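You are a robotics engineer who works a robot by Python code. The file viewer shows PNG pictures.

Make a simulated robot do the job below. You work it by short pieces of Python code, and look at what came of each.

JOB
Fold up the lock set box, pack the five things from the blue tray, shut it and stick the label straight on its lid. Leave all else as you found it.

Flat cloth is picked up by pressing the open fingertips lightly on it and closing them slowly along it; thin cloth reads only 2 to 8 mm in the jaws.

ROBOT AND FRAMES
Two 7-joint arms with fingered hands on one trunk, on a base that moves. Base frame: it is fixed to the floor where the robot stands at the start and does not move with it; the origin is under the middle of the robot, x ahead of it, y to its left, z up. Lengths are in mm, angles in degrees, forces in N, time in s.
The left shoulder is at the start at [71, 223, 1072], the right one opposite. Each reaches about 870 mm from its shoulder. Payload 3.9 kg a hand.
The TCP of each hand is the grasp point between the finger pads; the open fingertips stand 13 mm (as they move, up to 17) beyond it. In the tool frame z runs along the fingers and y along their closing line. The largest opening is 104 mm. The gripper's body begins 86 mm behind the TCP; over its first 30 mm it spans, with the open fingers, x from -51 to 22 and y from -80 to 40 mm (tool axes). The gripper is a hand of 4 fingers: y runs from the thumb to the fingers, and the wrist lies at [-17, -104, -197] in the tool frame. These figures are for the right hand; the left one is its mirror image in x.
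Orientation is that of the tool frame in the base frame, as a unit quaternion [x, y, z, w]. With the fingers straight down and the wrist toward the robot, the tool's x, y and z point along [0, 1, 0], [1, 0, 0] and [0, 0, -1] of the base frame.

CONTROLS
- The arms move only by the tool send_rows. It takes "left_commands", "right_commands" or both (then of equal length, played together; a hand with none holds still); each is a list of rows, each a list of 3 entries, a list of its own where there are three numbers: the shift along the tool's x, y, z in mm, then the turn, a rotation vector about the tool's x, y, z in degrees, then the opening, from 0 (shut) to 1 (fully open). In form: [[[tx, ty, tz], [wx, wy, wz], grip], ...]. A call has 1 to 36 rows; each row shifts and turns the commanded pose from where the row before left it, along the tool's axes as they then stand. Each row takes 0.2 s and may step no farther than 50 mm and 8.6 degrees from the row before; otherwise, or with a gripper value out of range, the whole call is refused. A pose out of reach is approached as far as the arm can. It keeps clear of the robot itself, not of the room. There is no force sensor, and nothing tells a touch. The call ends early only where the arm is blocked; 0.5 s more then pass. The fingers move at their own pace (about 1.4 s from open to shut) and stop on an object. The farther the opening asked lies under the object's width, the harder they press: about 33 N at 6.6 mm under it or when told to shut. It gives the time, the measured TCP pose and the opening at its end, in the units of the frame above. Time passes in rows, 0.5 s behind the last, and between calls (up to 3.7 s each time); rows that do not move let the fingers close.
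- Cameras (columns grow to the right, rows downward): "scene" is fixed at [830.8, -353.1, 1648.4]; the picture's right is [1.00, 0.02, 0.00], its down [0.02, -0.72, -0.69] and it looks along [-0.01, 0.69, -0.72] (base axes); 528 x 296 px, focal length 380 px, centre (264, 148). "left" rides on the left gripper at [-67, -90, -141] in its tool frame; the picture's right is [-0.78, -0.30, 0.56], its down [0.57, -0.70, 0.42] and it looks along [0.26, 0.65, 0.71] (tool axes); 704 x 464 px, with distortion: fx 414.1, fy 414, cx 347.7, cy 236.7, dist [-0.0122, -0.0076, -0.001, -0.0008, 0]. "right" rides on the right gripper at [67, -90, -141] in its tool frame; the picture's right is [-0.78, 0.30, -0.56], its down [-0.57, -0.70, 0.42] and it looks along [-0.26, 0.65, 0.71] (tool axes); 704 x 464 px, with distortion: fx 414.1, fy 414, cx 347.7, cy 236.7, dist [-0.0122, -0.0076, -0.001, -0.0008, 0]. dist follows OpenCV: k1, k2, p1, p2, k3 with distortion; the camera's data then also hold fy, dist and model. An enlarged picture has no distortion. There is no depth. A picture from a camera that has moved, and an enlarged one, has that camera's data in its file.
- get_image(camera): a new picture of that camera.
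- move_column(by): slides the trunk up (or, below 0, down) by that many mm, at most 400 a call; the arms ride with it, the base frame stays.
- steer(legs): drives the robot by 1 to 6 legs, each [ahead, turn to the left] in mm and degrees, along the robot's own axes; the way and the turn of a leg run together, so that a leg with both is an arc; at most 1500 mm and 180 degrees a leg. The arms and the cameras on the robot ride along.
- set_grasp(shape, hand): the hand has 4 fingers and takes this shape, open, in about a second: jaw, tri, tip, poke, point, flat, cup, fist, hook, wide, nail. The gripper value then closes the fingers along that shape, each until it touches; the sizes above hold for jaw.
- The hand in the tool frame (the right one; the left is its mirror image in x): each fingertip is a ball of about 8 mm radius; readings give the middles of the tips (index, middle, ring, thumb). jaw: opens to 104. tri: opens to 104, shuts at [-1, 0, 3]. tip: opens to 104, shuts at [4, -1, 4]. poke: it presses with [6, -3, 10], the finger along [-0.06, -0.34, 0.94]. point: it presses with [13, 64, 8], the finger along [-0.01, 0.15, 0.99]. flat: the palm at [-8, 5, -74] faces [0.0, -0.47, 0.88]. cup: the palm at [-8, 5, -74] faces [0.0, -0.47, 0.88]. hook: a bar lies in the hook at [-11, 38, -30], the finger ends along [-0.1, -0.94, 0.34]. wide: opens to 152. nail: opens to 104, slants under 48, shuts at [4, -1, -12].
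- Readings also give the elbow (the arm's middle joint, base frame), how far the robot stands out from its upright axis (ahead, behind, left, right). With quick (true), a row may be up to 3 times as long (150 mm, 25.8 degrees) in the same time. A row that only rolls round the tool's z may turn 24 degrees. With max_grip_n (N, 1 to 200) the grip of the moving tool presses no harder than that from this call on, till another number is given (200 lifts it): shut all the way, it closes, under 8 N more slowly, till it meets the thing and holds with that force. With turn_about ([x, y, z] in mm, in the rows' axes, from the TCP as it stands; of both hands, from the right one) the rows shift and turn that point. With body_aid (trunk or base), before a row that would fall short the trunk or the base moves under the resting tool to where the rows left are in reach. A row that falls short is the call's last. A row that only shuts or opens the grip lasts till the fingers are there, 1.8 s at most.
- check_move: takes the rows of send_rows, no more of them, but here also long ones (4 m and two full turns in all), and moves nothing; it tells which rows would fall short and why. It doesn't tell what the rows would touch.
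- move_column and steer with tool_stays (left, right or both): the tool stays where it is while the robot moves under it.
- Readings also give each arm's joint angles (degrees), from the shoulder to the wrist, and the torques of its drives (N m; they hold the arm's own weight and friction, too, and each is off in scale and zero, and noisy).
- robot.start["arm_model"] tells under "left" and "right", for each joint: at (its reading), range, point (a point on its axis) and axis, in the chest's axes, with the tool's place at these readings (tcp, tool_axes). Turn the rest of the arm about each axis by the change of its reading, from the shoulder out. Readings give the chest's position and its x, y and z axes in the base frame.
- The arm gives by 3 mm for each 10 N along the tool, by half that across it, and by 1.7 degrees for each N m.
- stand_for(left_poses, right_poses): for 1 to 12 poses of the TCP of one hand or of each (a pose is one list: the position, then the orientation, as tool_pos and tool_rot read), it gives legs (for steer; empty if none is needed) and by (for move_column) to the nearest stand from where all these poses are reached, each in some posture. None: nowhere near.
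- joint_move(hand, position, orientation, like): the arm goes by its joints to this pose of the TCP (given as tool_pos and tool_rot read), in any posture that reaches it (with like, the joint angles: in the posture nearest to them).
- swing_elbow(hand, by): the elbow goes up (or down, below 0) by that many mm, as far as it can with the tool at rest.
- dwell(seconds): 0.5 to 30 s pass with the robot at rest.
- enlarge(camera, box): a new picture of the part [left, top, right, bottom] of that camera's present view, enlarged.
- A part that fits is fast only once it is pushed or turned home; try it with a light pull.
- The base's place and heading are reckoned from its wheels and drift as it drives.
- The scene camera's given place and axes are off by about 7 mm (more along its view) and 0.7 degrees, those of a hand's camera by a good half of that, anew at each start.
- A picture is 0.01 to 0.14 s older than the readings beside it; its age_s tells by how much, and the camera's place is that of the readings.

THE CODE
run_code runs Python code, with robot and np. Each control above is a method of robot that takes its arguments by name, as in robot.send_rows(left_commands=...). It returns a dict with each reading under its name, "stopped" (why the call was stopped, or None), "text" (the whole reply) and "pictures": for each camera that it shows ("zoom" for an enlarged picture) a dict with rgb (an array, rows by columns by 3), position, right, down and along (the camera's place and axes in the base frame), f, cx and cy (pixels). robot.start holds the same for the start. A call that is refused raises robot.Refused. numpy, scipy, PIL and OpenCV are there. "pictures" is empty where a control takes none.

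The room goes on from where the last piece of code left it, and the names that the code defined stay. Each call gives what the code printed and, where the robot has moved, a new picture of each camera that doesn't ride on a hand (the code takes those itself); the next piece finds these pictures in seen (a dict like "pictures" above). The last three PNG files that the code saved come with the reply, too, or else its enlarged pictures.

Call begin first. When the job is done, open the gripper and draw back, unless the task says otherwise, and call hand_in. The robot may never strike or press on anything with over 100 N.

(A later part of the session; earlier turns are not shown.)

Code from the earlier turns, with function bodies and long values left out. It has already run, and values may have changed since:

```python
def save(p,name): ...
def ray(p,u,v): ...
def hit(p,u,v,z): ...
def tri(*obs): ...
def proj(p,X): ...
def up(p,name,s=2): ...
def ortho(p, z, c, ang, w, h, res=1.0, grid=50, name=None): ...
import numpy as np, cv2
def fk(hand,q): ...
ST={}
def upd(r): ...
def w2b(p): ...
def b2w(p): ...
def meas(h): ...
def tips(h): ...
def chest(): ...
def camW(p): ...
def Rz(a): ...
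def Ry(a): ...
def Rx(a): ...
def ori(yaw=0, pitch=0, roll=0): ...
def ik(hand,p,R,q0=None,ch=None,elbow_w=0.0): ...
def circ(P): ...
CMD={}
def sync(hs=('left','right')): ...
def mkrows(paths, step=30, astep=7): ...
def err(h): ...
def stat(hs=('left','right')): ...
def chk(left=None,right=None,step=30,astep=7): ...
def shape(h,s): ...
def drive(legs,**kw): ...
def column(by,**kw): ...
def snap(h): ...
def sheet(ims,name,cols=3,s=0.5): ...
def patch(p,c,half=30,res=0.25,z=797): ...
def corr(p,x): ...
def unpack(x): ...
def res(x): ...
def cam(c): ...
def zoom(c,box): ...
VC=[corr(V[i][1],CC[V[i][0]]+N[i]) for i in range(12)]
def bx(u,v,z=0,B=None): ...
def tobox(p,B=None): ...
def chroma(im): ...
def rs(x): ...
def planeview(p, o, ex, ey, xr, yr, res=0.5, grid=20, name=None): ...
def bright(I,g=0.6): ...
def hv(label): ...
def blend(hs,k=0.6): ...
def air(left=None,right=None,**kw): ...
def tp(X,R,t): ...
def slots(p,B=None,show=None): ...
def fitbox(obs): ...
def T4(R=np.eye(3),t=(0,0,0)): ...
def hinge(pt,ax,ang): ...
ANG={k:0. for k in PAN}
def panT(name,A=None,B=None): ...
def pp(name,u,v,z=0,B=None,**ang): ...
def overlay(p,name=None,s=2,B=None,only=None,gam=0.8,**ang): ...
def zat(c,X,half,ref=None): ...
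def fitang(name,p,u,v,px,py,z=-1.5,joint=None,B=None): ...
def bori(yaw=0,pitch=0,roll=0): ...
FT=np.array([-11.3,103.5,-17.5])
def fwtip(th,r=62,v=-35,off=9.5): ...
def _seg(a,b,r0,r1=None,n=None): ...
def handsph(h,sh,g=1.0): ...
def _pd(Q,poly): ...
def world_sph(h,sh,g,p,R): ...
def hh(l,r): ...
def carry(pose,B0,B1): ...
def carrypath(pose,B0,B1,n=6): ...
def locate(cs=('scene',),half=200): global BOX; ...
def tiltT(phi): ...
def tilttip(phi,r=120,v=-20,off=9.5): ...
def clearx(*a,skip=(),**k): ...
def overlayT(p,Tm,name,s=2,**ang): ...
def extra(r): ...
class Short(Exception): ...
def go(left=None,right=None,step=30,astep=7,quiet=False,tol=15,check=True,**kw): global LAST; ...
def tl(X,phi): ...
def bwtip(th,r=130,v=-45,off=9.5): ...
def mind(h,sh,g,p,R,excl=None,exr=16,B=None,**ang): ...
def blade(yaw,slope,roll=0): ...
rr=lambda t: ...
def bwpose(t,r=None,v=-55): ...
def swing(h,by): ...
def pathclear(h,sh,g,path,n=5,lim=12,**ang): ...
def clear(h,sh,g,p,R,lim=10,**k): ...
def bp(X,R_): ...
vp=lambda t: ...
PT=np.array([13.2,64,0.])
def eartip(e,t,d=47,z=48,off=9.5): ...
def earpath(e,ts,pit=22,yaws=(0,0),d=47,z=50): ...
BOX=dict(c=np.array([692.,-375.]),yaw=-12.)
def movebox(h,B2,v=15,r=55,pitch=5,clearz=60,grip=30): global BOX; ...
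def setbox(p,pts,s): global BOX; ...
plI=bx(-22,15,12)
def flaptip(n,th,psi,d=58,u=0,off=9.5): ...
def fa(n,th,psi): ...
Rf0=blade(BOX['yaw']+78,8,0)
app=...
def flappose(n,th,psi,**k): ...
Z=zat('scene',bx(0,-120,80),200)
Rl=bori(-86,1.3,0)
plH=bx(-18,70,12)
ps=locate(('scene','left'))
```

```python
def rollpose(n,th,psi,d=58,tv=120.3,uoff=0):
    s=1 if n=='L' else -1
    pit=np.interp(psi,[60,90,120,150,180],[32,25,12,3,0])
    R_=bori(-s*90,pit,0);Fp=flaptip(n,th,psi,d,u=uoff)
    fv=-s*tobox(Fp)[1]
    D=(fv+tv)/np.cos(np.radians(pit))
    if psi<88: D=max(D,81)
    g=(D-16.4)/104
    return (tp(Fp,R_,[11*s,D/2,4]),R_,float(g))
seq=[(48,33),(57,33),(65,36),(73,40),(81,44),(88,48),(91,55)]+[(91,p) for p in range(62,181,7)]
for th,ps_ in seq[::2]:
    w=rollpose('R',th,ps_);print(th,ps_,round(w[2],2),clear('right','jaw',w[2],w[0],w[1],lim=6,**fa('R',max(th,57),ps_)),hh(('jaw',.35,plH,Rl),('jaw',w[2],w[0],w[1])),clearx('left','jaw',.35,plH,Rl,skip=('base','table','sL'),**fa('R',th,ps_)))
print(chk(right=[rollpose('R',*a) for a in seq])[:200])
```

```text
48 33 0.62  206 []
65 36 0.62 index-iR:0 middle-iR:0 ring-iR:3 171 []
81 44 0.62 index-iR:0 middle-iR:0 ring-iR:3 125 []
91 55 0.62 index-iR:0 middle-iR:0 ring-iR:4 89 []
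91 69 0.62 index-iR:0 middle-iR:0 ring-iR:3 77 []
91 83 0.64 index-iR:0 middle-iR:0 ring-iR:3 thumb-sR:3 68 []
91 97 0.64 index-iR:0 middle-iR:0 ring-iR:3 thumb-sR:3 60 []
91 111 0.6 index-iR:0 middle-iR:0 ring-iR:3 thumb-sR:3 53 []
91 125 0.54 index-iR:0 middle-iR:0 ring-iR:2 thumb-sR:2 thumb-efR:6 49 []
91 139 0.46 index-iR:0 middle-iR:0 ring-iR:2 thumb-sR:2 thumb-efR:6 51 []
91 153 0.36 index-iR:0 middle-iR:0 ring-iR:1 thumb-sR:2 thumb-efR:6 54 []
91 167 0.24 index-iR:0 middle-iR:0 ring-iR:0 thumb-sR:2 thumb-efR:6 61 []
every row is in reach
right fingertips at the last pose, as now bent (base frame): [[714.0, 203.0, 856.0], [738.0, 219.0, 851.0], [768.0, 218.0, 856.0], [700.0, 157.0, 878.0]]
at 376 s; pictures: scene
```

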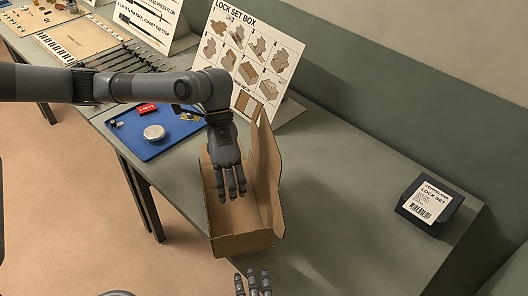

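```python
air(left=[(plH+[0,0,110],Rl,0.35)],quiet=True);air(left=[(plH+[0,0,15],Rl)],quiet=True);go(left=[(plH-[0,0,10],Rl)],step=6)
w0=rollpose('R',40,33)
air(right=[(CMD['right'][0]+[-5,-10,30],None)],quiet=True);shape('right','jaw')
app=[(w0[0]+[0,0,15],w0[1],w0[2]),w0]
print(pathclear('right','jaw',.62,app,**fa('R',57,33)))
air(right=app)
TV=119.0
go(right=[rollpose('R',*a,tv=TV) for a in seq if a[1]<=90],step=12,max_grip_n=200)
print(tobox(tips('right')))
Z=zat('scene',bx(0,-100,60),170);overlay(Z,'a.png',1.5,**fa('R',91,90))
go(right=[rollpose('R',91,p,tv=TV) for p in(97,104,111,118)],step=12);print(tobox(tips('right')))
Z=zat('scene',bx(0,-100,60),170);overlay(Z,'b.png',1.5,**fa('R',91,118))
overlay(cam('left'),'c.png',1.2,**fa('R',91,118))
```

```text
L [ 685.1 -315.8  815.8] err [-2.8 -0.4  8.9] [ 0.3 -0.6 -0.4] gap 37.1 q [ 42  27 -42  82  79 -75 -59] elb [ 524   38 1023]
['ok', 'ok']
R [ 531.8 -580.2  893.7] err [-0.3  2.9 -3.7] [0.1 0.  0.3] gap 65.4 q [  4  37  13  97 104 -88 -70] elb [ 142 -582  980]
R [ 615.5 -451.8  887.3] err [ 1.9 -1.9  1.6] [-0.1 -0.  -0.1] gap 65.3 q [ 12  32  -8 106  86 -73 -55] elb [ 191 -566  968]
[[ -18.7  -46.5   94.8]
 [   2.2  -44.    96.2]
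 [  24.8  -46.9   98.7]
 [  -7.8 -120.2   62. ]]
R [ 612.1 -452.8  869.7] err [-1.5 -2.9  4.5] [-0.3 -0.1 -0.4] gap 53.3 q [ 16  35 -15 107  76 -74 -47] elb [ 204 -577  977]
[[ -21.4  -53.6   68.7]
 [   0.4  -49.    69.2]
 [  21.   -54.1   71.9]
 [ -10.9 -119.5   55.2]]
at 389 s; pictures: scene, a.png, b.png, c.png
```

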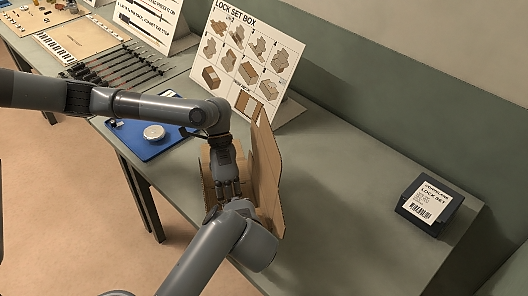

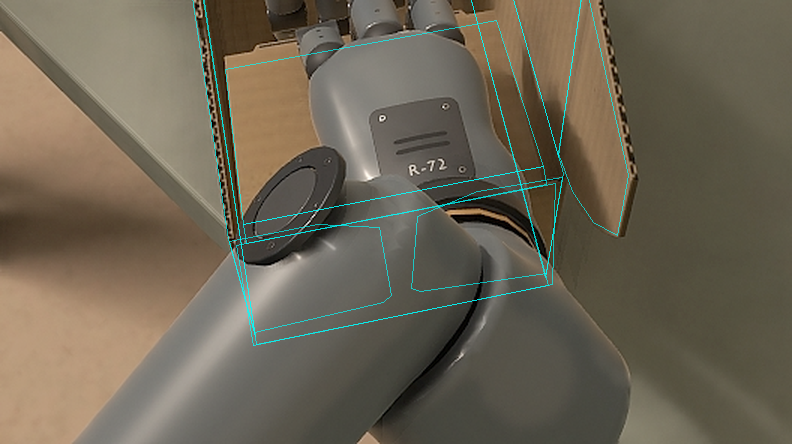

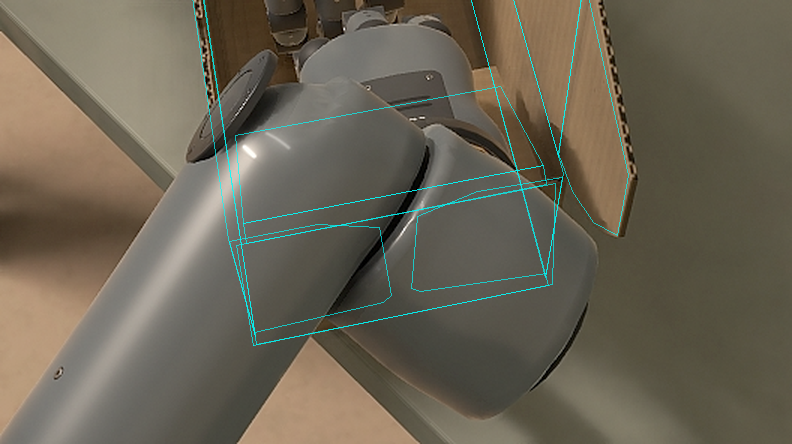

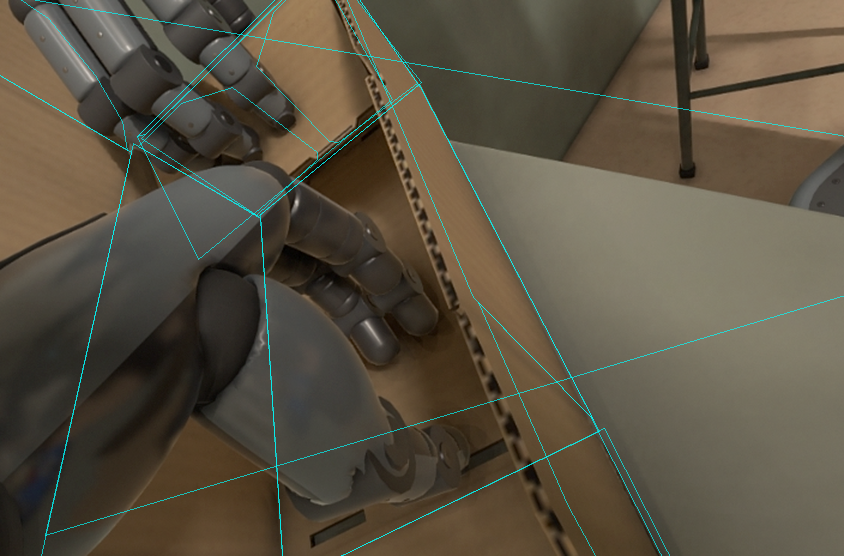

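```python
go(right=[rollpose('R',91,p,tv=TV) for p in(125,132,139,146,153,160)],step=12);print(tobox(tips('right')),ST['right_joint torques']);stat(['left'])
L=cam('left');overlay(L,'a.png',1.5,only=['base','iR','fw'],**fa('R',91,160))
Z=zat('left',bx(-20,-90,10),60,L);overlay(Z,'b.png',1.2,only=['base','iR'],**fa('R',91,160))
```

```text
R [ 606.4 -462.5  840.3] err [-0.7 -1.8  2.2] [-0.1  0.1 -0.1] gap 36.7 q [ 19  36 -22 105  69 -77 -42] elb [ 217 -584  985]
[[ -20.1  -73.6   32.8]
 [   0.4  -69.8   33.1]
 [  21.6  -73.5   35.6]
 [ -10.8 -120.6   32.6]] [12.31, 5.4, 6.15, 6.1, -0.42, 0.25, -0.1]
L [ 686.9 -314.4  816. ] err [-0.9  0.9  9.1] [ 0.4 -0.6 -0.3] gap 36.4 q [ 42  27 -42  82  79 -75 -58] elb [ 524   38 1023]
at 391 s; pictures: scene, a.png, b.png
```

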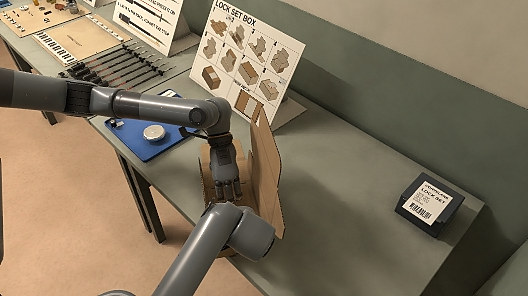

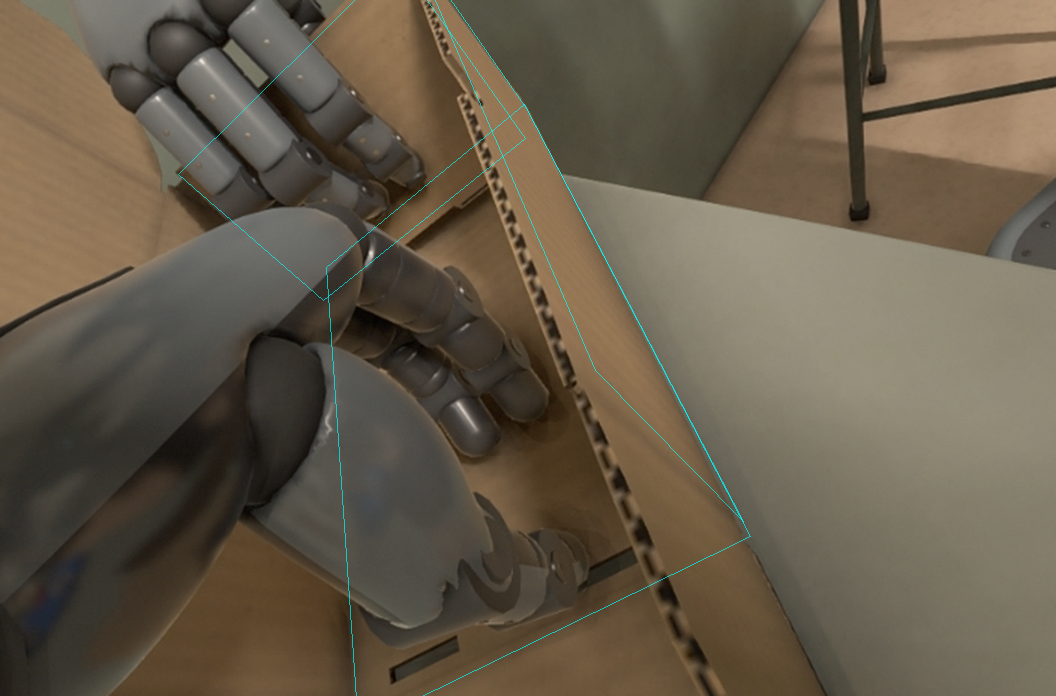

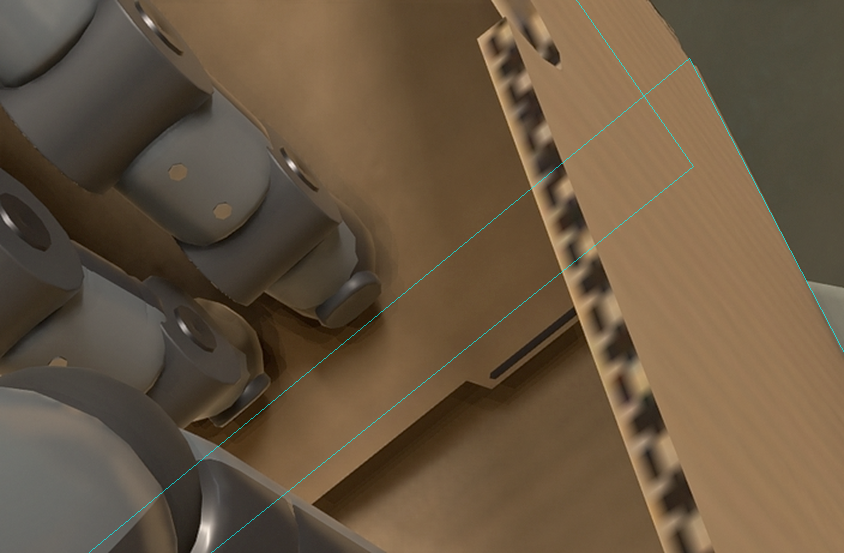

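```python
go(right=[rollpose('R',91,p,tv=TV) for p in(165,170,175,180)],step=12);print(tobox(tips('right')))
L=cam('left');Z=zat('left',bx(-20,-95,10),50,L);overlay(Z,'a.png',1.2,only=['base','iR'],**fa('R',91,180))
go(right=[(None,None,0.0)],max_grip_n=200);print(tobox(tips('right')))
L=cam('left');Z=zat('left',bx(-20,-95,10),50,L);overlay(Z,'b.png',1.2,only=['base','iR'],**fa('R',91,180))
```

```text
R [ 605.2 -467.7  836.8] err [3.  1.1 5.7] [ 0.  -0.3 -0.2] gap 25.2 q [ 19  37 -22 105  68 -77 -42] elb [ 214 -589  988]
[[ -18.3  -82.7   28. ]
 [   2.1  -82.5   28.5]
 [  21.8  -82.2   31.3]
 [  -9.  -117.9   30.7]]
R [ 604.4 -467.9  837.7] err [2.3 0.8 6.6] [ 0.1 -0.5 -0.3] gap 23.1 q [ 19  37 -22 106  68 -77 -42] elb [ 216 -586  989]
[[ -18.   -84.2   28.5]
 [   2.   -83.3   29.5]
 [  22.   -83.7   33.1]
 [  -8.9 -117.6   31.8]]
at 394 s; pictures: scene, a.png, b.png
```

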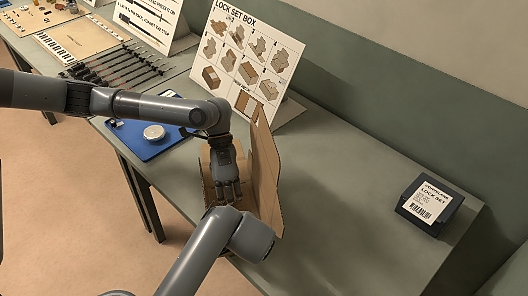

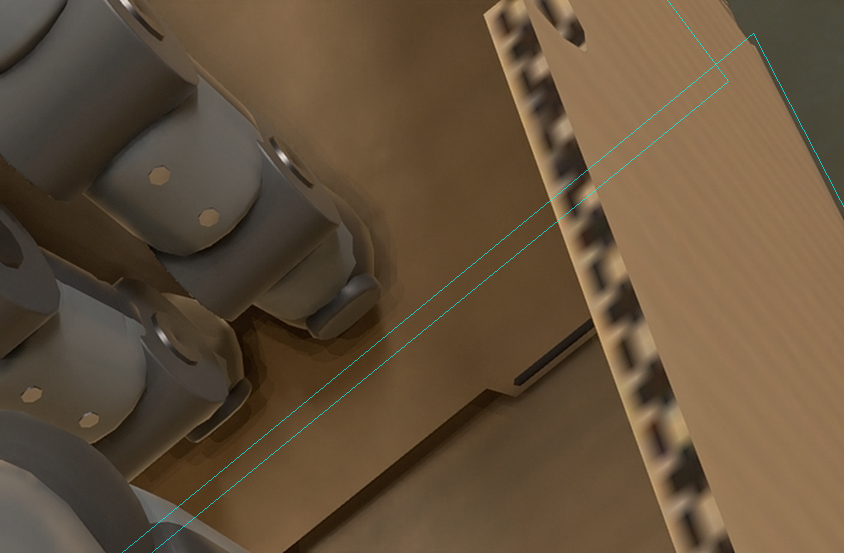

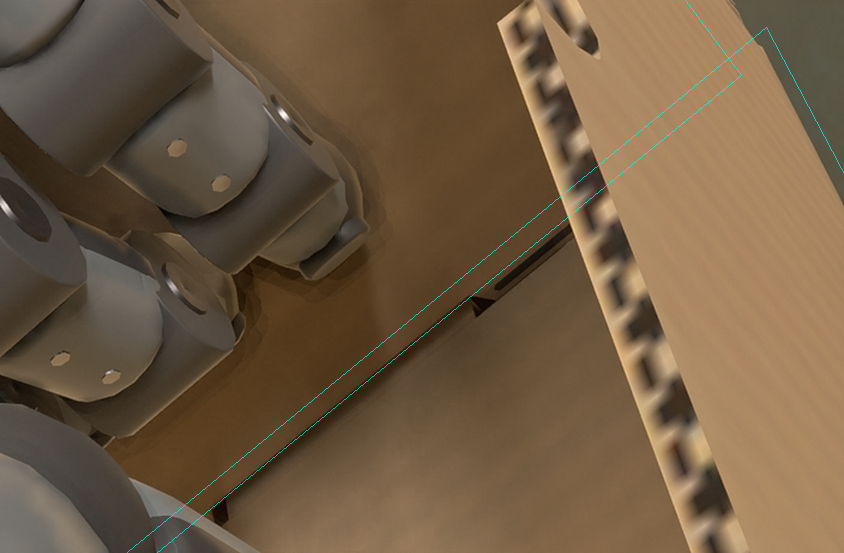

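```python
upd(robot.dwell(seconds=0.5));stat(['right']);print(tobox(tips('right')))
go(right=[(None,None,0.2),(None,None,0.35)]);print(tobox(tips('right')))
L=cam('left');Z=zat('left',bx(-20,-95,10),50,L);overlay(Z,'a.png',1.2,only=['base','iR'],**fa('R',90,180))
air(right=[(CMD['right'][0]+[0,0,100],None),(CMD['right'][0]+[-100,-130,130],bori(70,10,0))])
ANG.update(fa('R',90,180))
Z=zat('scene',bx(0,-100,60),170);overlay(Z,'b.png',2)
```

```text
R [ 602.1 -470.6  833.6] err [-0.  -1.8  2.5] [-0.2 -0.  -0.3] gap 12.2 q [ 19  37 -22 105  68 -77 -42] elb [ 212 -586  987]
[[ -18.1  -95.4   25.8]
 [   0.7  -95.    26.9]
 [  22.   -93.6   29.3]
 [  -9.7 -115.3   28. ]]
R [ 603.6 -469.5  831.5] err [ 1.4 -0.7  0.4] [-0.1  0.1 -0.2] gap 37.0 q [ 19  37 -22 105  68 -77 -42] elb [ 214 -588  990]
[[ -18.2  -80.3   22.9]
 [   1.5  -79.6   22.2]
 [  22.1  -79.5   26.2]
 [  -9.3 -132.5   25. ]]
R [ 498.7 -599.9  962.8] err [-3.4 -1.2  1.7] [ 0.1 -0.1  0. ] gap 38.0 q [ -4  45  17 124  84 -83 -36] elb [  96 -604 1000]
at 399 s; pictures: scene, a.png, b.png
```

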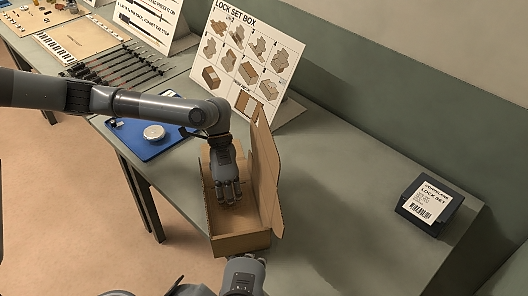

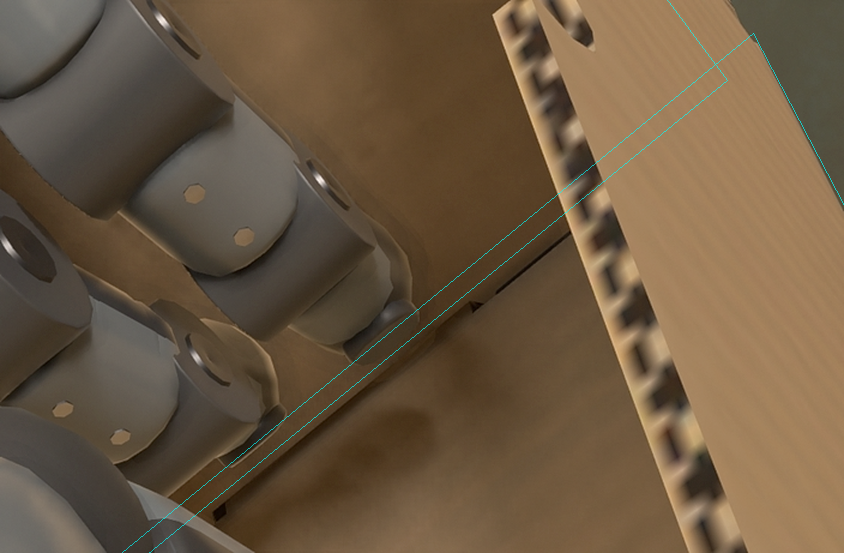

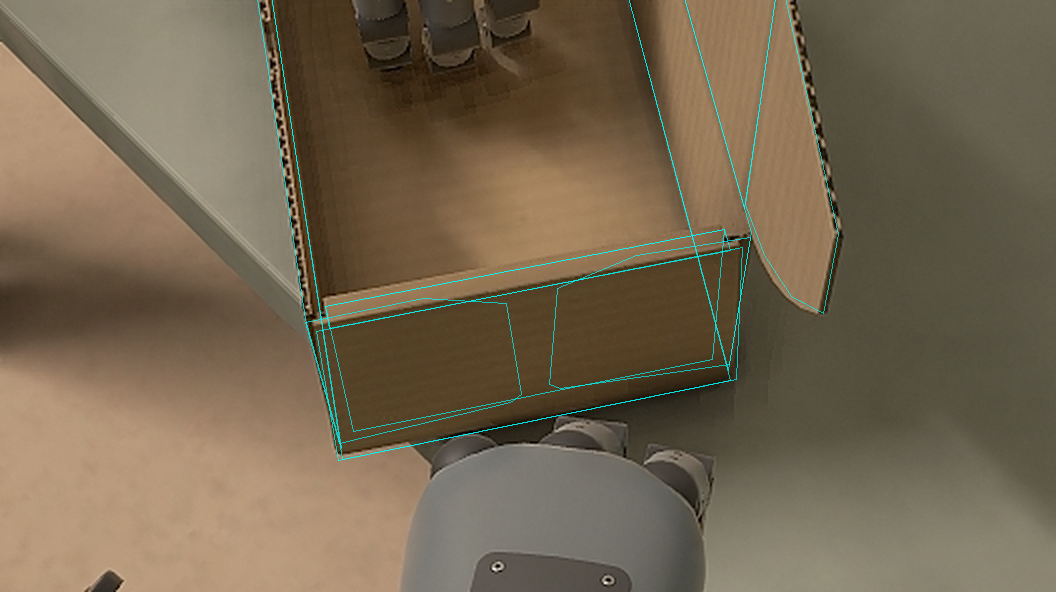

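```python
air(left=[(plH+[0,0,130],None),([640,-60,1010],ori(-60,0,0))],quiet=True)
air(right=[([530,-470,965],bori(10,5,0),0.35)],quiet=True)
B2=dict(c=np.array([630.,-405.]),yaw=15.)
movebox('right',B2,v=-25)
air(right=[(bx(-60,-110,170),bori(35,0,0))],quiet=True)
ps=locate(('scene','right','left'));overlay(ps['right'],'a.png',1.2);overlay(ps['left'],'b.png',1.2);overlay(zat('scene',bx(0,50,60),280),'c.png',1.5)
```

```text
R [ 567.7 -446.9  863.5] err [-2.4 -0.1  1.5] [ 0.3 -0.  -0.1] gap 0.2 q [  4  49 -30 129  36 -58  13] elb [ 129 -610 1004]
n 3 [ 627.7 -412.6] 14.3 res [1.5, 1.2, 1.7]
at 418 s; pictures: scene, a.png, b.png, c.png
```

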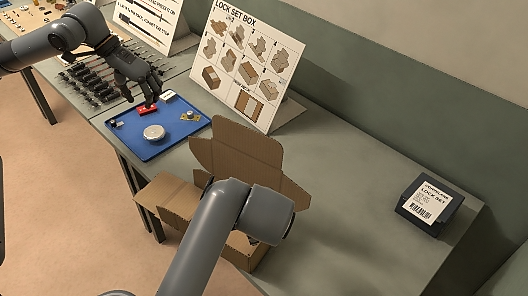

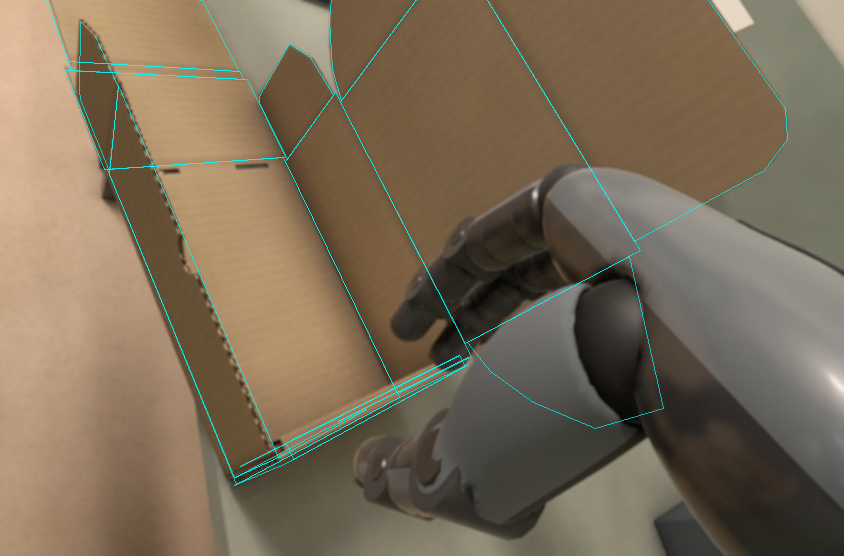

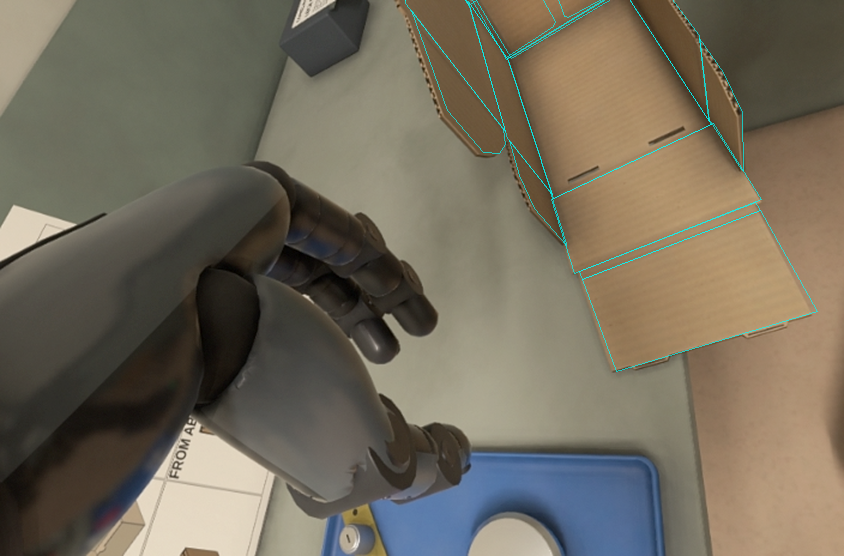

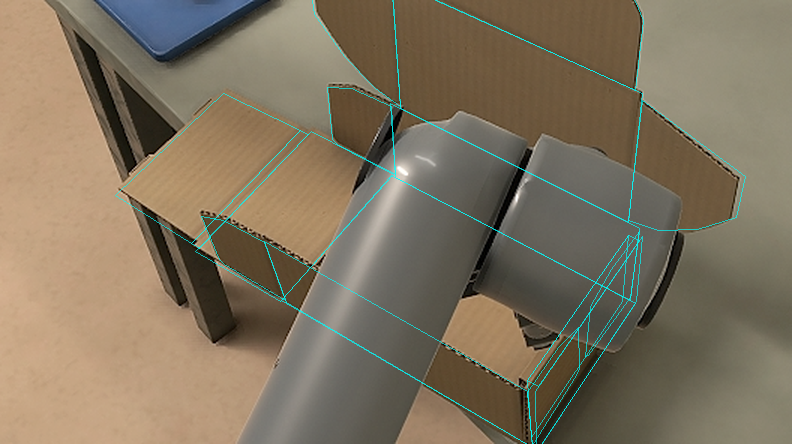

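```python
Rr=bori(82,1.3,0);prI=bx(-15,-15,12)
print(clearx('right','jaw',0.9,prI,Rr,lim=15,skip=('base','table'),efL=138,ebL=138),pathclear('right','jaw',0.9,[(prI+[0,0,130],Rr),(prI+[0,0,15],Rr)]))
air(right=[(prI+[0,0,130],Rr,0.9)]);air(right=[(prI+[0,0,15],Rr)],quiet=True);go(right=[(prI-[0,0,11],Rr)],step=6)
PTL=PT*[-1,1,1]
for e,yaws in(('efL',(5,-10)),('ebL',(5,10))):
    for t in(-14,0,45,90,138):
        w=earpath(e,[t],22,yaws,d=51,z=18)[0];print(e,t,clearx('left','point',1,*w,skip=('base','sL'),**{e:max(t,0)}),hh(('point',1,*w),('jaw',.9,prI,Rr)),w[0]+w[1]@[17,-104,-197])
Rp=bori(-85,22,0)
w=earpath('efL',[-14],22,(5,-10),d=51,z=18)[0]
app=[(tp(bx(-100,210,120),Rp,PTL),Rp),(tp(bx(-95,185,40),Rp,PTL),Rp),w]
print(pathclear('left','point',1,app),chk(left=app)[:200])
```

```text
[] ['ok', 'ok']
R [ 616.8 -432.6  945.8] err [-0.1 -1.8 -1.1] [-0.4  0.2 -0.2] gap 91.7 q [ 44  43 -31  97  97 -94 -63] elb [ 304 -616 1073]
R [ 617.1 -428.5  814.3] err [0.3 2.3 8.4] [ 0.4 -0.5  0.3] gap 91.3 q [ 37  37 -38  86  89 -85 -77] elb [ 296 -590 1030]
efL -14 ['index-efL:10'] 116 [456.5 -59.4 940. ]
efL 0 ['index-efL:-2'] 114 [467.3 -52.7 940.6]
efL 45 ['index-efL:0'] 94 [526.8 -47.9 942.6]
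efL 90 ['index-efL:0'] 59 [576.1 -73.3 943.8]
efL 138 ['index-efL:0'] 18 [ 596.9 -115.7  943.3]
ebL -14 ['index-ebL:8'] 118 [628.8 -15.6 939.6]
ebL 0 ['index-ebL:-3'] 116 [616.2 -14.9 940.4]
ebL 45 ['index-ebL:0'] 97 [574.1 -33.8 943.1]
ebL 90 ['index-ebL:0'] 59 [554.8 -73.1 944.6]
ebL 138 ['index-ebL:0'] 24 [ 567.9 -112.3  944. ]
['ok', 'ok', 'index-efL:10'] left hand would fall short: row 2, 3, 4, 5, 6, 7, 8, 12, 13 (row 2: joint 1, 4 at its end (1 is at the shoulder); short by 23.0 mm and 2.0 degrees; another posture of the arm reaches the last pose; wi
at 422 s; pictures: scene
```

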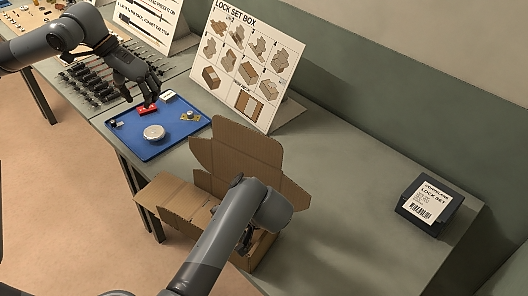

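```python
go(right=[(prI+[0,0,4],Rr)],quiet=True)
column(50,tool_stays='both')
go(right=[(prI-[0,0,11],Rr)],step=6)
shape('left','point')
app=[(tp(bx(-30,260,110),Rp,PTL),Rp),(tp(bx(-95,205,45),Rp,PTL),Rp),w]
print(pathclear('left','point',1,app),chk(left=app+earpath('efL',[0,45,90,138],22,(5,-10),d=51,z=18))[:200])
```

```text
chest [ 150.3 -164.  1248.6] None
R [ 615.8 -428.6  813.3] err [-1.1  2.2  7.4] [ 0.3 -0.1 -0.1] gap 92.0 q [ 37  34 -41  79  87 -82 -81] elb [ 300 -576 1068]
['ok', 'ok', 'index-efL:10'] every row is in reach
left fingertips at the last pose, as now bent (base frame): [[654.0, 183.0, 823.0], [603.0, 256.0, 844.0], [611.0, 274.0, 847.0], [619.0, 202.0, 835.0]]
at 427 s; pictures: scene
```

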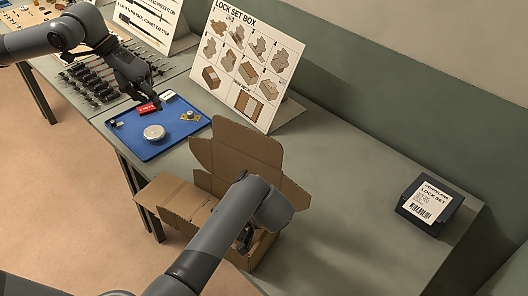

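```python
e='efL';yaws=(5,-10)
air(left=app[:2],quiet=True);air(left=app[2:],step=15);print(ST['left_fingertips'][0])
go(left=earpath(e,[0,10,20,30,40,50],22,yaws,d=51,z=18),step=10);print(tobox(tips('left')[0]),tobox(eartip(e,50,51,18)))
overlay(cam('right'),'a.png',1.2,efL=50)
Z=zat('scene',bx(0,110,40),130);overlay(Z,'b.png',1.5,efL=50)
```

```text
L [ 496.4 -227.7  795.9] err [-0.2 -2.  -0.4] [ 0.1 -0.1  0.1] gap 0.0 q [-16  46 -49 123  14 -18   2] elb [ 287  224 1040]
[-13.3, 63.4, 0.5]
L [ 557.4 -220.5  797.8] err [ 0.3 -1.7 -1.3] [-0.3  0.  -0.1] gap 95.8 q [  4  58 -57 118  32 -11   2] elb [ 391  237 1079]
[-34.4 145.9  17.1] [-34.5 146.1  18.2]
at 435 s; pictures: scene, a.png, b.png
```

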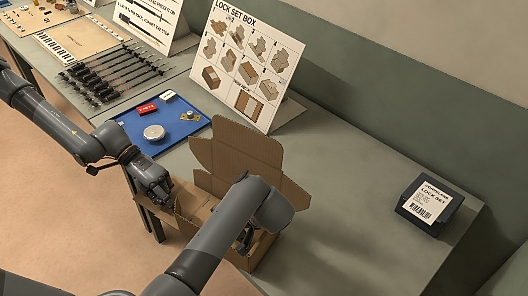

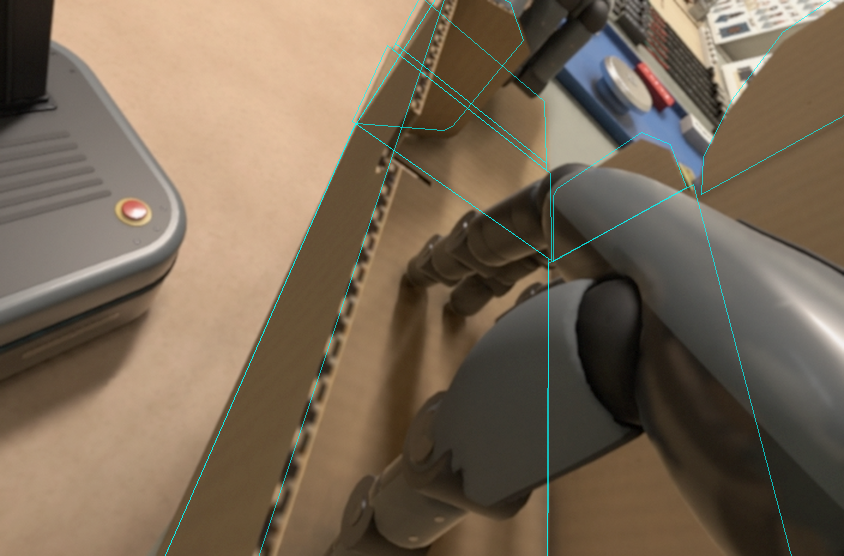

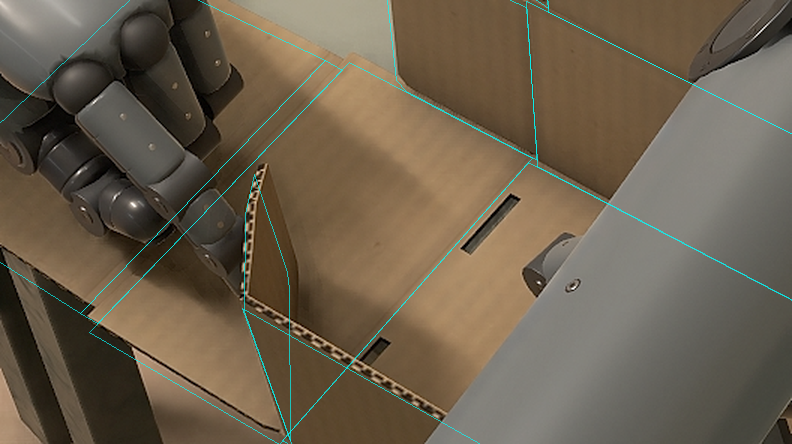

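```python
go(left=earpath(e,list(range(60,139,10))+[138],22,yaws,d=51,z=18),step=10);print(tobox(tips('left')[0]))
go(left=earpath(e,range(130,59,-10),22,yaws,d=51,z=18),step=10)
ANG['efL']=90.5
e='ebL';yaws=(5,10)
app=[(tp(bx(-25,195,24),Rp,PTL),Rp),(tp(bx(88,195,22),Rp,PTL),Rp)]+earpath(e,[-14],22,yaws,d=51,z=18)
print(pathclear('left','point',1,app,n=10),chk(left=app)[:200])
Z=zat('scene',bx(0,110,40),130);overlay(Z,'a.png',1.5)
Lc=VC[0];print('tray rim',[hit(Lc,*uv,z) for uv in[(510,425)] for z in(810,816)])
S=np.vstack(list(world_sph('left','point',1,*app[1]).values()));m=S[:,1]+S[:,3]>-65;print('lowest over tray',(S[m,2]-S[m,3]).min())
```

```text
L [ 593.5 -289.6  799.2] err [ 0.9 -2.8 -0.4] [-0.4 -0.1 -0.2] gap 0.0 q [ 34  54 -79 107  49  -5  -1] elb [ 495  173 1110]
[-25.8  73.2  18.6]
L [ 568.  -222.4  797.1] err [ 2.   0.9 -2.4] [-0.2 -0.1 -0.2] gap 0.0 q [  9  59 -61 117  35  -9   1] elb [ 408  235 1085]
['index-sL:11', 'ok', 'index-ebL:8 index-table:10'] every row is in reach
left fingertips at the last pose, as now bent (base frame): [[643.0, 321.0, 818.0], [575.0, 379.0, 844.0], [579.0, 398.0, 847.0], [604.0, 333.0, 831.0]]
tray rim [array([593.9, -60.9, 810. ]), array([592.5, -61.7, 816. ])]
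lowest over tray 875.432492723512
at 440 s; pictures: scene, a.png
```

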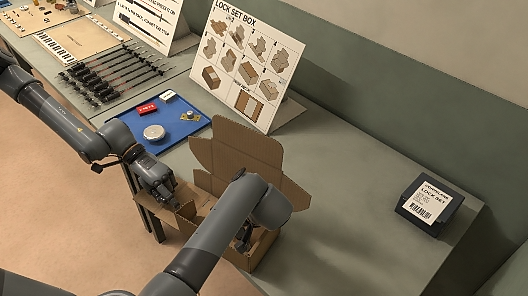

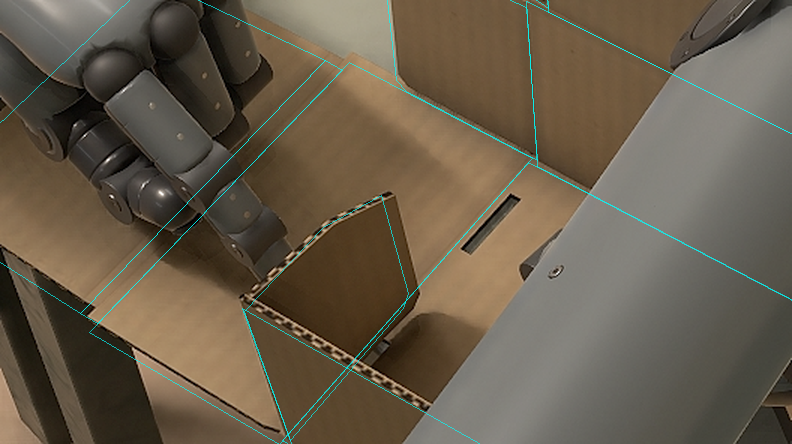

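```python
air(left=app,step=20)
go(left=earpath(e,[0,10,20,30,40,50],22,yaws,d=51,z=18),step=10);print(tobox(tips('left')[0]))
Z=zat('scene',bx(0,110,40),130);overlay(Z,'a.png',1.2,ebL=50)
bad=np.linalg.norm(err('left')[0])>4.5
if not bad:
    go(left=earpath(e,list(range(60,139,10))+[136],22,yaws,d=51,z=18),step=10);print(tobox(tips('left')[0]))
    go(left=earpath(e,range(130,69,-10),22,yaws,d=51,z=18),step=10)
    air(left=[(tp(bx(0,215,45),Rp,PTL),Rp)])
    ANG['ebL']=91
    Z=zat('scene',bx(0,110,40),150);overlay(Z,'b.png',1.5)
```

```text
L [ 671.  -182.6  794.9] err [ 2.1 -0.7 -1. ] [-0.3  0.1 -0.1] gap 0.0 q [ 24  64 -69 105  42   1   9] elb [ 458  223 1123]
L [ 617.3 -201.7  799.1] err [ 1.3  0.8 -0.6] [-0.3  0.1 -0.2] gap 96.0 q [  4  56 -52 114  34 -11   4] elb [ 393  236 1073]
[ 35.3 149.2  17.1]
L [ 619.7 -274.9  802. ] err [-1.3 -1.6  1.7] [-0.2 -0.2 -0.1] gap 0.0 q [  4  39 -48 109  23 -22   6] elb [ 372  173 1016]
[23.1 75.3 20.7]
L [ 607.1 -219.5  799.6] err [-0.2 -0.7 -0.9] [ 0.1 -0.3 -0.1] gap 0.0 q [  1  51 -49 114  29 -16   4] elb [ 375  220 1052]
L [ 565.6 -145.3  824.8] err [-2.1 -1.5 -1.1] [-0.2 -0.3 -0.2] gap 0.0 q [ -8  69 -46 125  32  -6   5] elb [ 354  281 1129]
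at 450 s; pictures: scene, a.png, b.png
```

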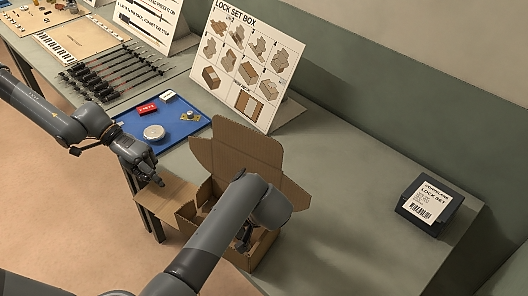

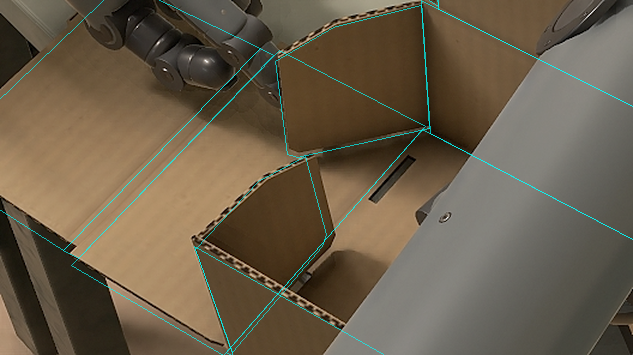

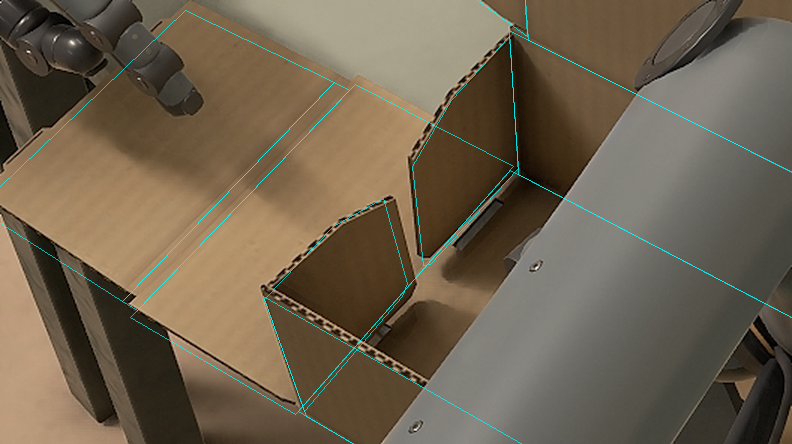

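```python
go(right=[(prI+[0,0,4],Rr)],quiet=True)
column(-50,tool_stays='both')
go(right=[(prI-[0,0,11],Rr)],step=6)
FTL=FT*[-1,1,1]
Rf0=blade(BOX['yaw']-78,8,0)
app=[(tp(bx(-20,255,70),Rf0,FTL),Rf0),(tp(bx(-40,304,35),Rf0,FTL),Rf0),(tp(bx(-40,304,-22),Rf0,FTL),Rf0),(tp(bx(-32,258,-21),Rf0,FTL),Rf0)]
print(pathclear('left','flat',1,app,lim=15))
uu=lambda t:np.interp(t,[15,50],[-32,0])
P=[flappose('L',t,min(t*0.4,10),u=uu(t)) for t in range(0,61,6)]
print(chk(left=app+P)[:300])
```

```text
chest [ 148.6 -163.4 1201.9] None
R [ 617.5 -430.4  812.6] err [0.6 0.4 6.7] [ 0.3 -0.4 -0.2] gap 93.8 q [ 38  37 -38  86  89 -85 -76] elb [ 297 -589 1032]
['ok', 'ok', 'middle-iL:15', 'middle-iL:4 index-iL:7 ring-iL:9']
every row is in reach
left fingertips at the last pose, as now bent (base frame): [[536.0, 251.0, 899.0], [471.0, 315.0, 915.0], [476.0, 334.0, 918.0], [497.0, 267.0, 907.0]]
at 453 s; pictures: scene
```

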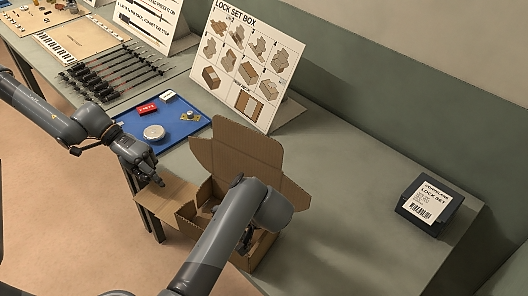

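```python
air(left=app[:1],quiet=True);shape('left','flat')
air(left=app[1:3],quiet=True);air(left=app[3:],step=15)
go(left=P,step=15)
Z=zat('scene',bx(0,110,70),200);overlay(Z,'a.png',1.2,**fa('L',58,20))
go(left=[flappose('L',t,p) for t,p in((64,16),(70,20),(76,22),(82,25),(88,27),(91,30))],step=12)
Z=zat('scene',bx(0,110,70),200);overlay(Z,'b.png',1.5,**fa('L',91,30))
```

```text
L [484.2 -99.1 720. ] err [-2.   1.7  0.1] [ 0.3 -0.1 -0.2] gap 95.9 q [-34  58 -39 119  16   9   1] elb [ 235  279 1061]
L [ 551.  -160.   870.5] err [-0.1 -2.8  1.6] [0.2 0.1 0.3] gap 95.9 q [ -9  82 -42 137  26   0  19] elb [ 364  298 1146]
L [ 575.2 -254.9  884.8] err [-0.3 -2.2  1.2] [-0.2 -0.   0.2] gap 95.9 q [  8  64 -50 133  28 -18  16] elb [ 413  249 1061]
at 465 s; pictures: scene, a.png, b.png
```

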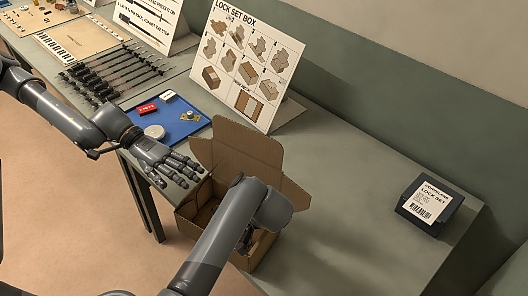

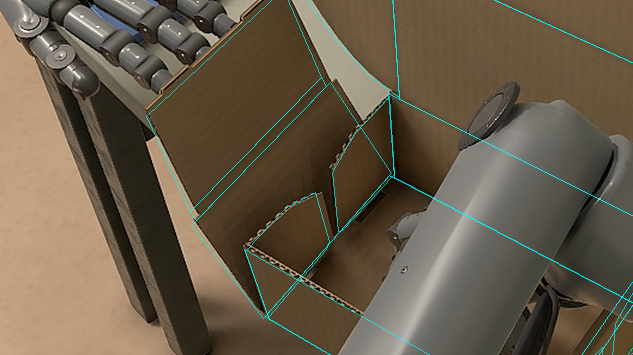

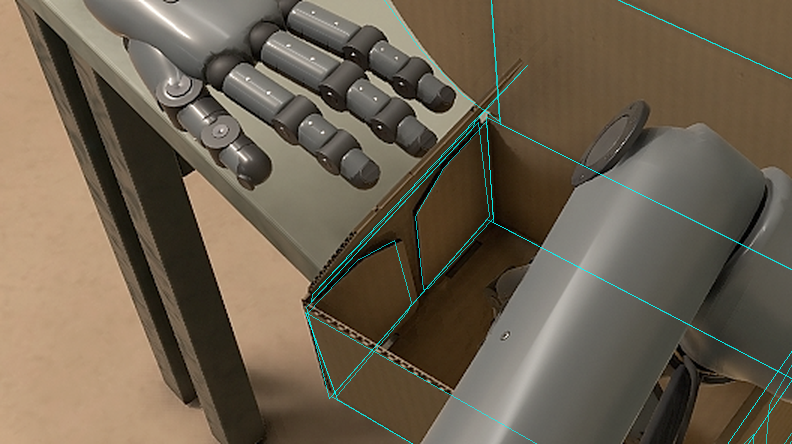

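```python
go(left=[flappose('L',91,p) for p in(40,50,60,70)],step=12)
go(left=[flappose('L',t,p) for t,p in((91,55),(88,40),(80,32),(70,27),(60,24),(50,22),(42,20))],step=15)
Rr=bori(86,1.3,0);prH=bx(-14,-48,12.3)
print(clearx('right','jaw',.15,prH,Rr,skip=('base','table')))
for th,ps_ in seq[::3]:
    w=rollpose('L',th,ps_,tv=119);print(th,ps_,round(w[2],2),clear('left','jaw',w[2],w[0],w[1],lim=4,**fa('L',max(th,57),ps_)),hh(('jaw',w[2],w[0],w[1]),('jaw',.15,prH,Rr)),clearx('right','jaw',.15,prH,Rr,skip=('base','table','R:'),**fa('L',th,ps_)))
air(right=[(prI+[0,0,25],None),(prI+[0,0,40],None,0.15),(prH+[0,0,40],Rr)],quiet=True)
Z=zat('scene',bx(0,110,70),200);overlay(Z,'b.png',1.5,**fa('L',57,33));overlay(cam('right'),'a.png',1.2,**fa('L',57,33))
```

```text
L [ 582.7 -285.8  856.9] err [-0.8 -1.5  1.2] [-0.2 -0.   0.3] gap 95.9 q [ 12  55 -53 126  26 -19  15] elb [ 419  215 1025]
L [ 537.5 -133.7  849.3] err [-1.9 -1.8  2. ] [-0.1  0.   0.2] gap 95.9 q [-23  79 -34 136  25   2  14] elb [ 330  304 1135]
['thumb-iR:5', 'thumb-tR:5']
48 33 0.62  188 []
73 40 0.62 index-iL:0 middle-iL:0 ring-iL:3 127 []
91 55 0.62 index-iL:0 middle-iL:0 ring-iL:4 68 []
91 76 0.62 index-iL:0 middle-iL:0 ring-iL:3 thumb-sL:3 50 []
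91 97 0.62 index-iL:0 middle-iL:0 thumb-sL:2 ring-iL:3 39 []
91 118 0.56 index-iL:0 middle-iL:0 thumb-sL:1 ring-iL:2 34 []
91 139 0.45 index-iL:0 middle-iL:0 thumb-sL:1 ring-iL:2 36 []
91 160 0.29 index-iL:0 middle-iL:0 thumb-sL:0 ring-iL:1 44 []
at 472 s; pictures: scene, b.png, a.png
```

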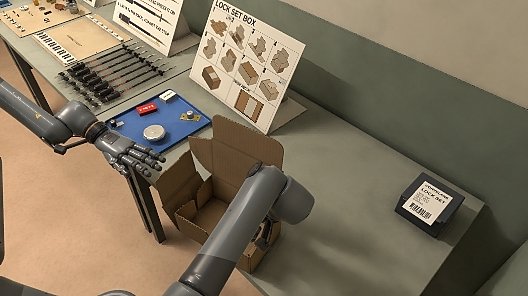

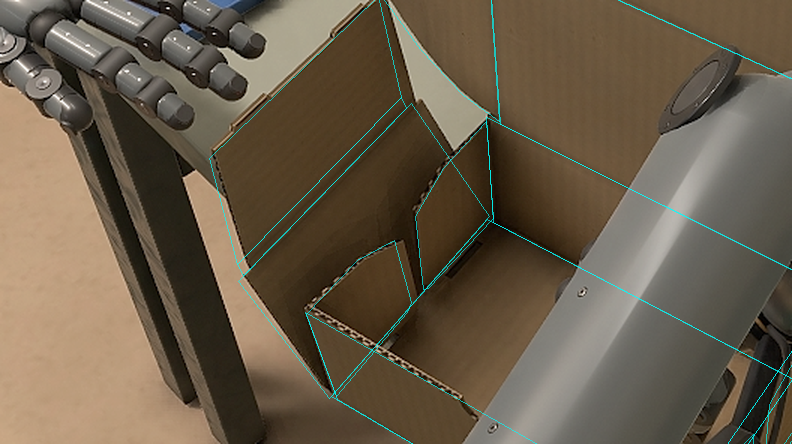

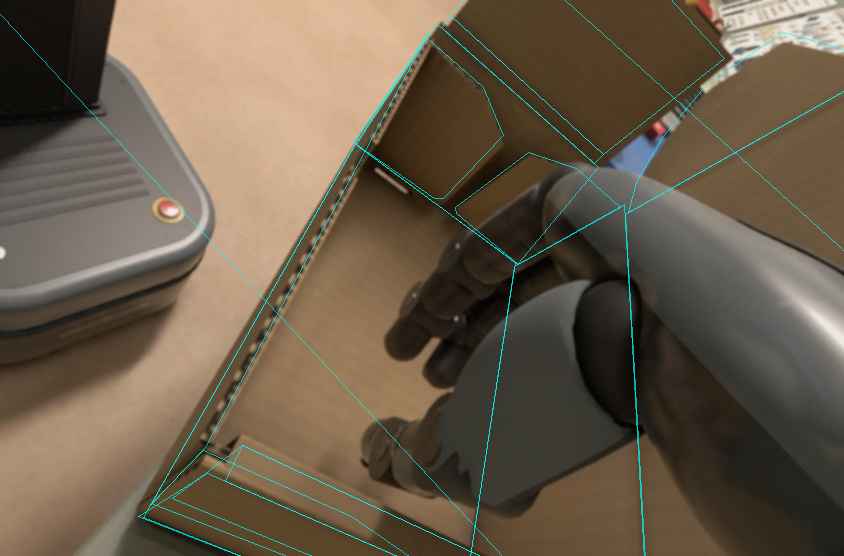

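```python
air(right=[(prH+[0,0,14],Rr)],quiet=True);go(right=[(prH-[0,0,10],Rr)],step=6)
w0=rollpose('L',40,33)
shape('left','jaw')
app=[(w0[0]+[0,0,10],w0[1],w0[2]),w0]
print(pathclear('left','jaw',.62,app,**fa('L',57,33)),chk(left=app+[rollpose('L',*a) for a in seq])[:200])
air(left=app,step=20)
go(left=[rollpose('L',*a,tv=TV) for a in seq if a[1]<=90],step=12,max_grip_n=200)
print(tobox(tips('left')))
Z=zat('scene',bx(0,90,60),150);overlay(Z,'a.png',1.5,**fa('L',91,90))
go(left=[rollpose('L',91,p,tv=TV) for p in(97,104,111,118)],step=12);print(tobox(tips('left')))
Z=zat('scene',bx(0,90,60),150);overlay(Z,'b.png',1.5,**fa('L',91,118))
```

```text
R [ 627.1 -461.7  815.7] err [1.1 0.9 8.5] [-0.4 -0.6 -0.3] gap 15.4 q [ 41  36 -38  79  90 -89 -84] elb [ 309 -588 1044]
['ok', 'ok'] every row is in reach
left fingertips at the last pose, as now bent (base frame): [[685.0, 170.0, 831.0], [699.0, 188.0, 829.0], [710.0, 209.0, 834.0], [587.0, 228.0, 828.0]]
L [ 558.2 -184.   899.5] err [ 0.2 -1.1  2.1] [-0.1  0.   0.5] gap 66.0 q [ -8  80 -40 138  28  -1  17] elb [ 369  294 1132]
L [ 597.5 -335.4  884.9] err [ 1.  -1.1 -0.8] [-0.2  0.2 -0.1] gap 66.1 q [ 23  49 -56 123  29 -29  19] elb [ 461  173 1021]
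[[-21.7  43.1  93.7]
 [  0.7  43.9  93. ]
 [ 22.7  45.4  96.1]
 [-10.7 119.6  59.7]]
L [ 595.7 -335.1  865.6] err [-0.8 -0.7  0.4] [ 0.1  0.  -0.3] gap 55.5 q [ 31  46 -60 121  34 -43  20] elb [ 492  146 1032]
[[-22.   48.3  64.5]
 [ -1.1  47.4  64.4]
 [ 19.9  51.9  67.9]
 [-11.1 118.   49.7]]
at 483 s; pictures: scene, a.png, b.png
```

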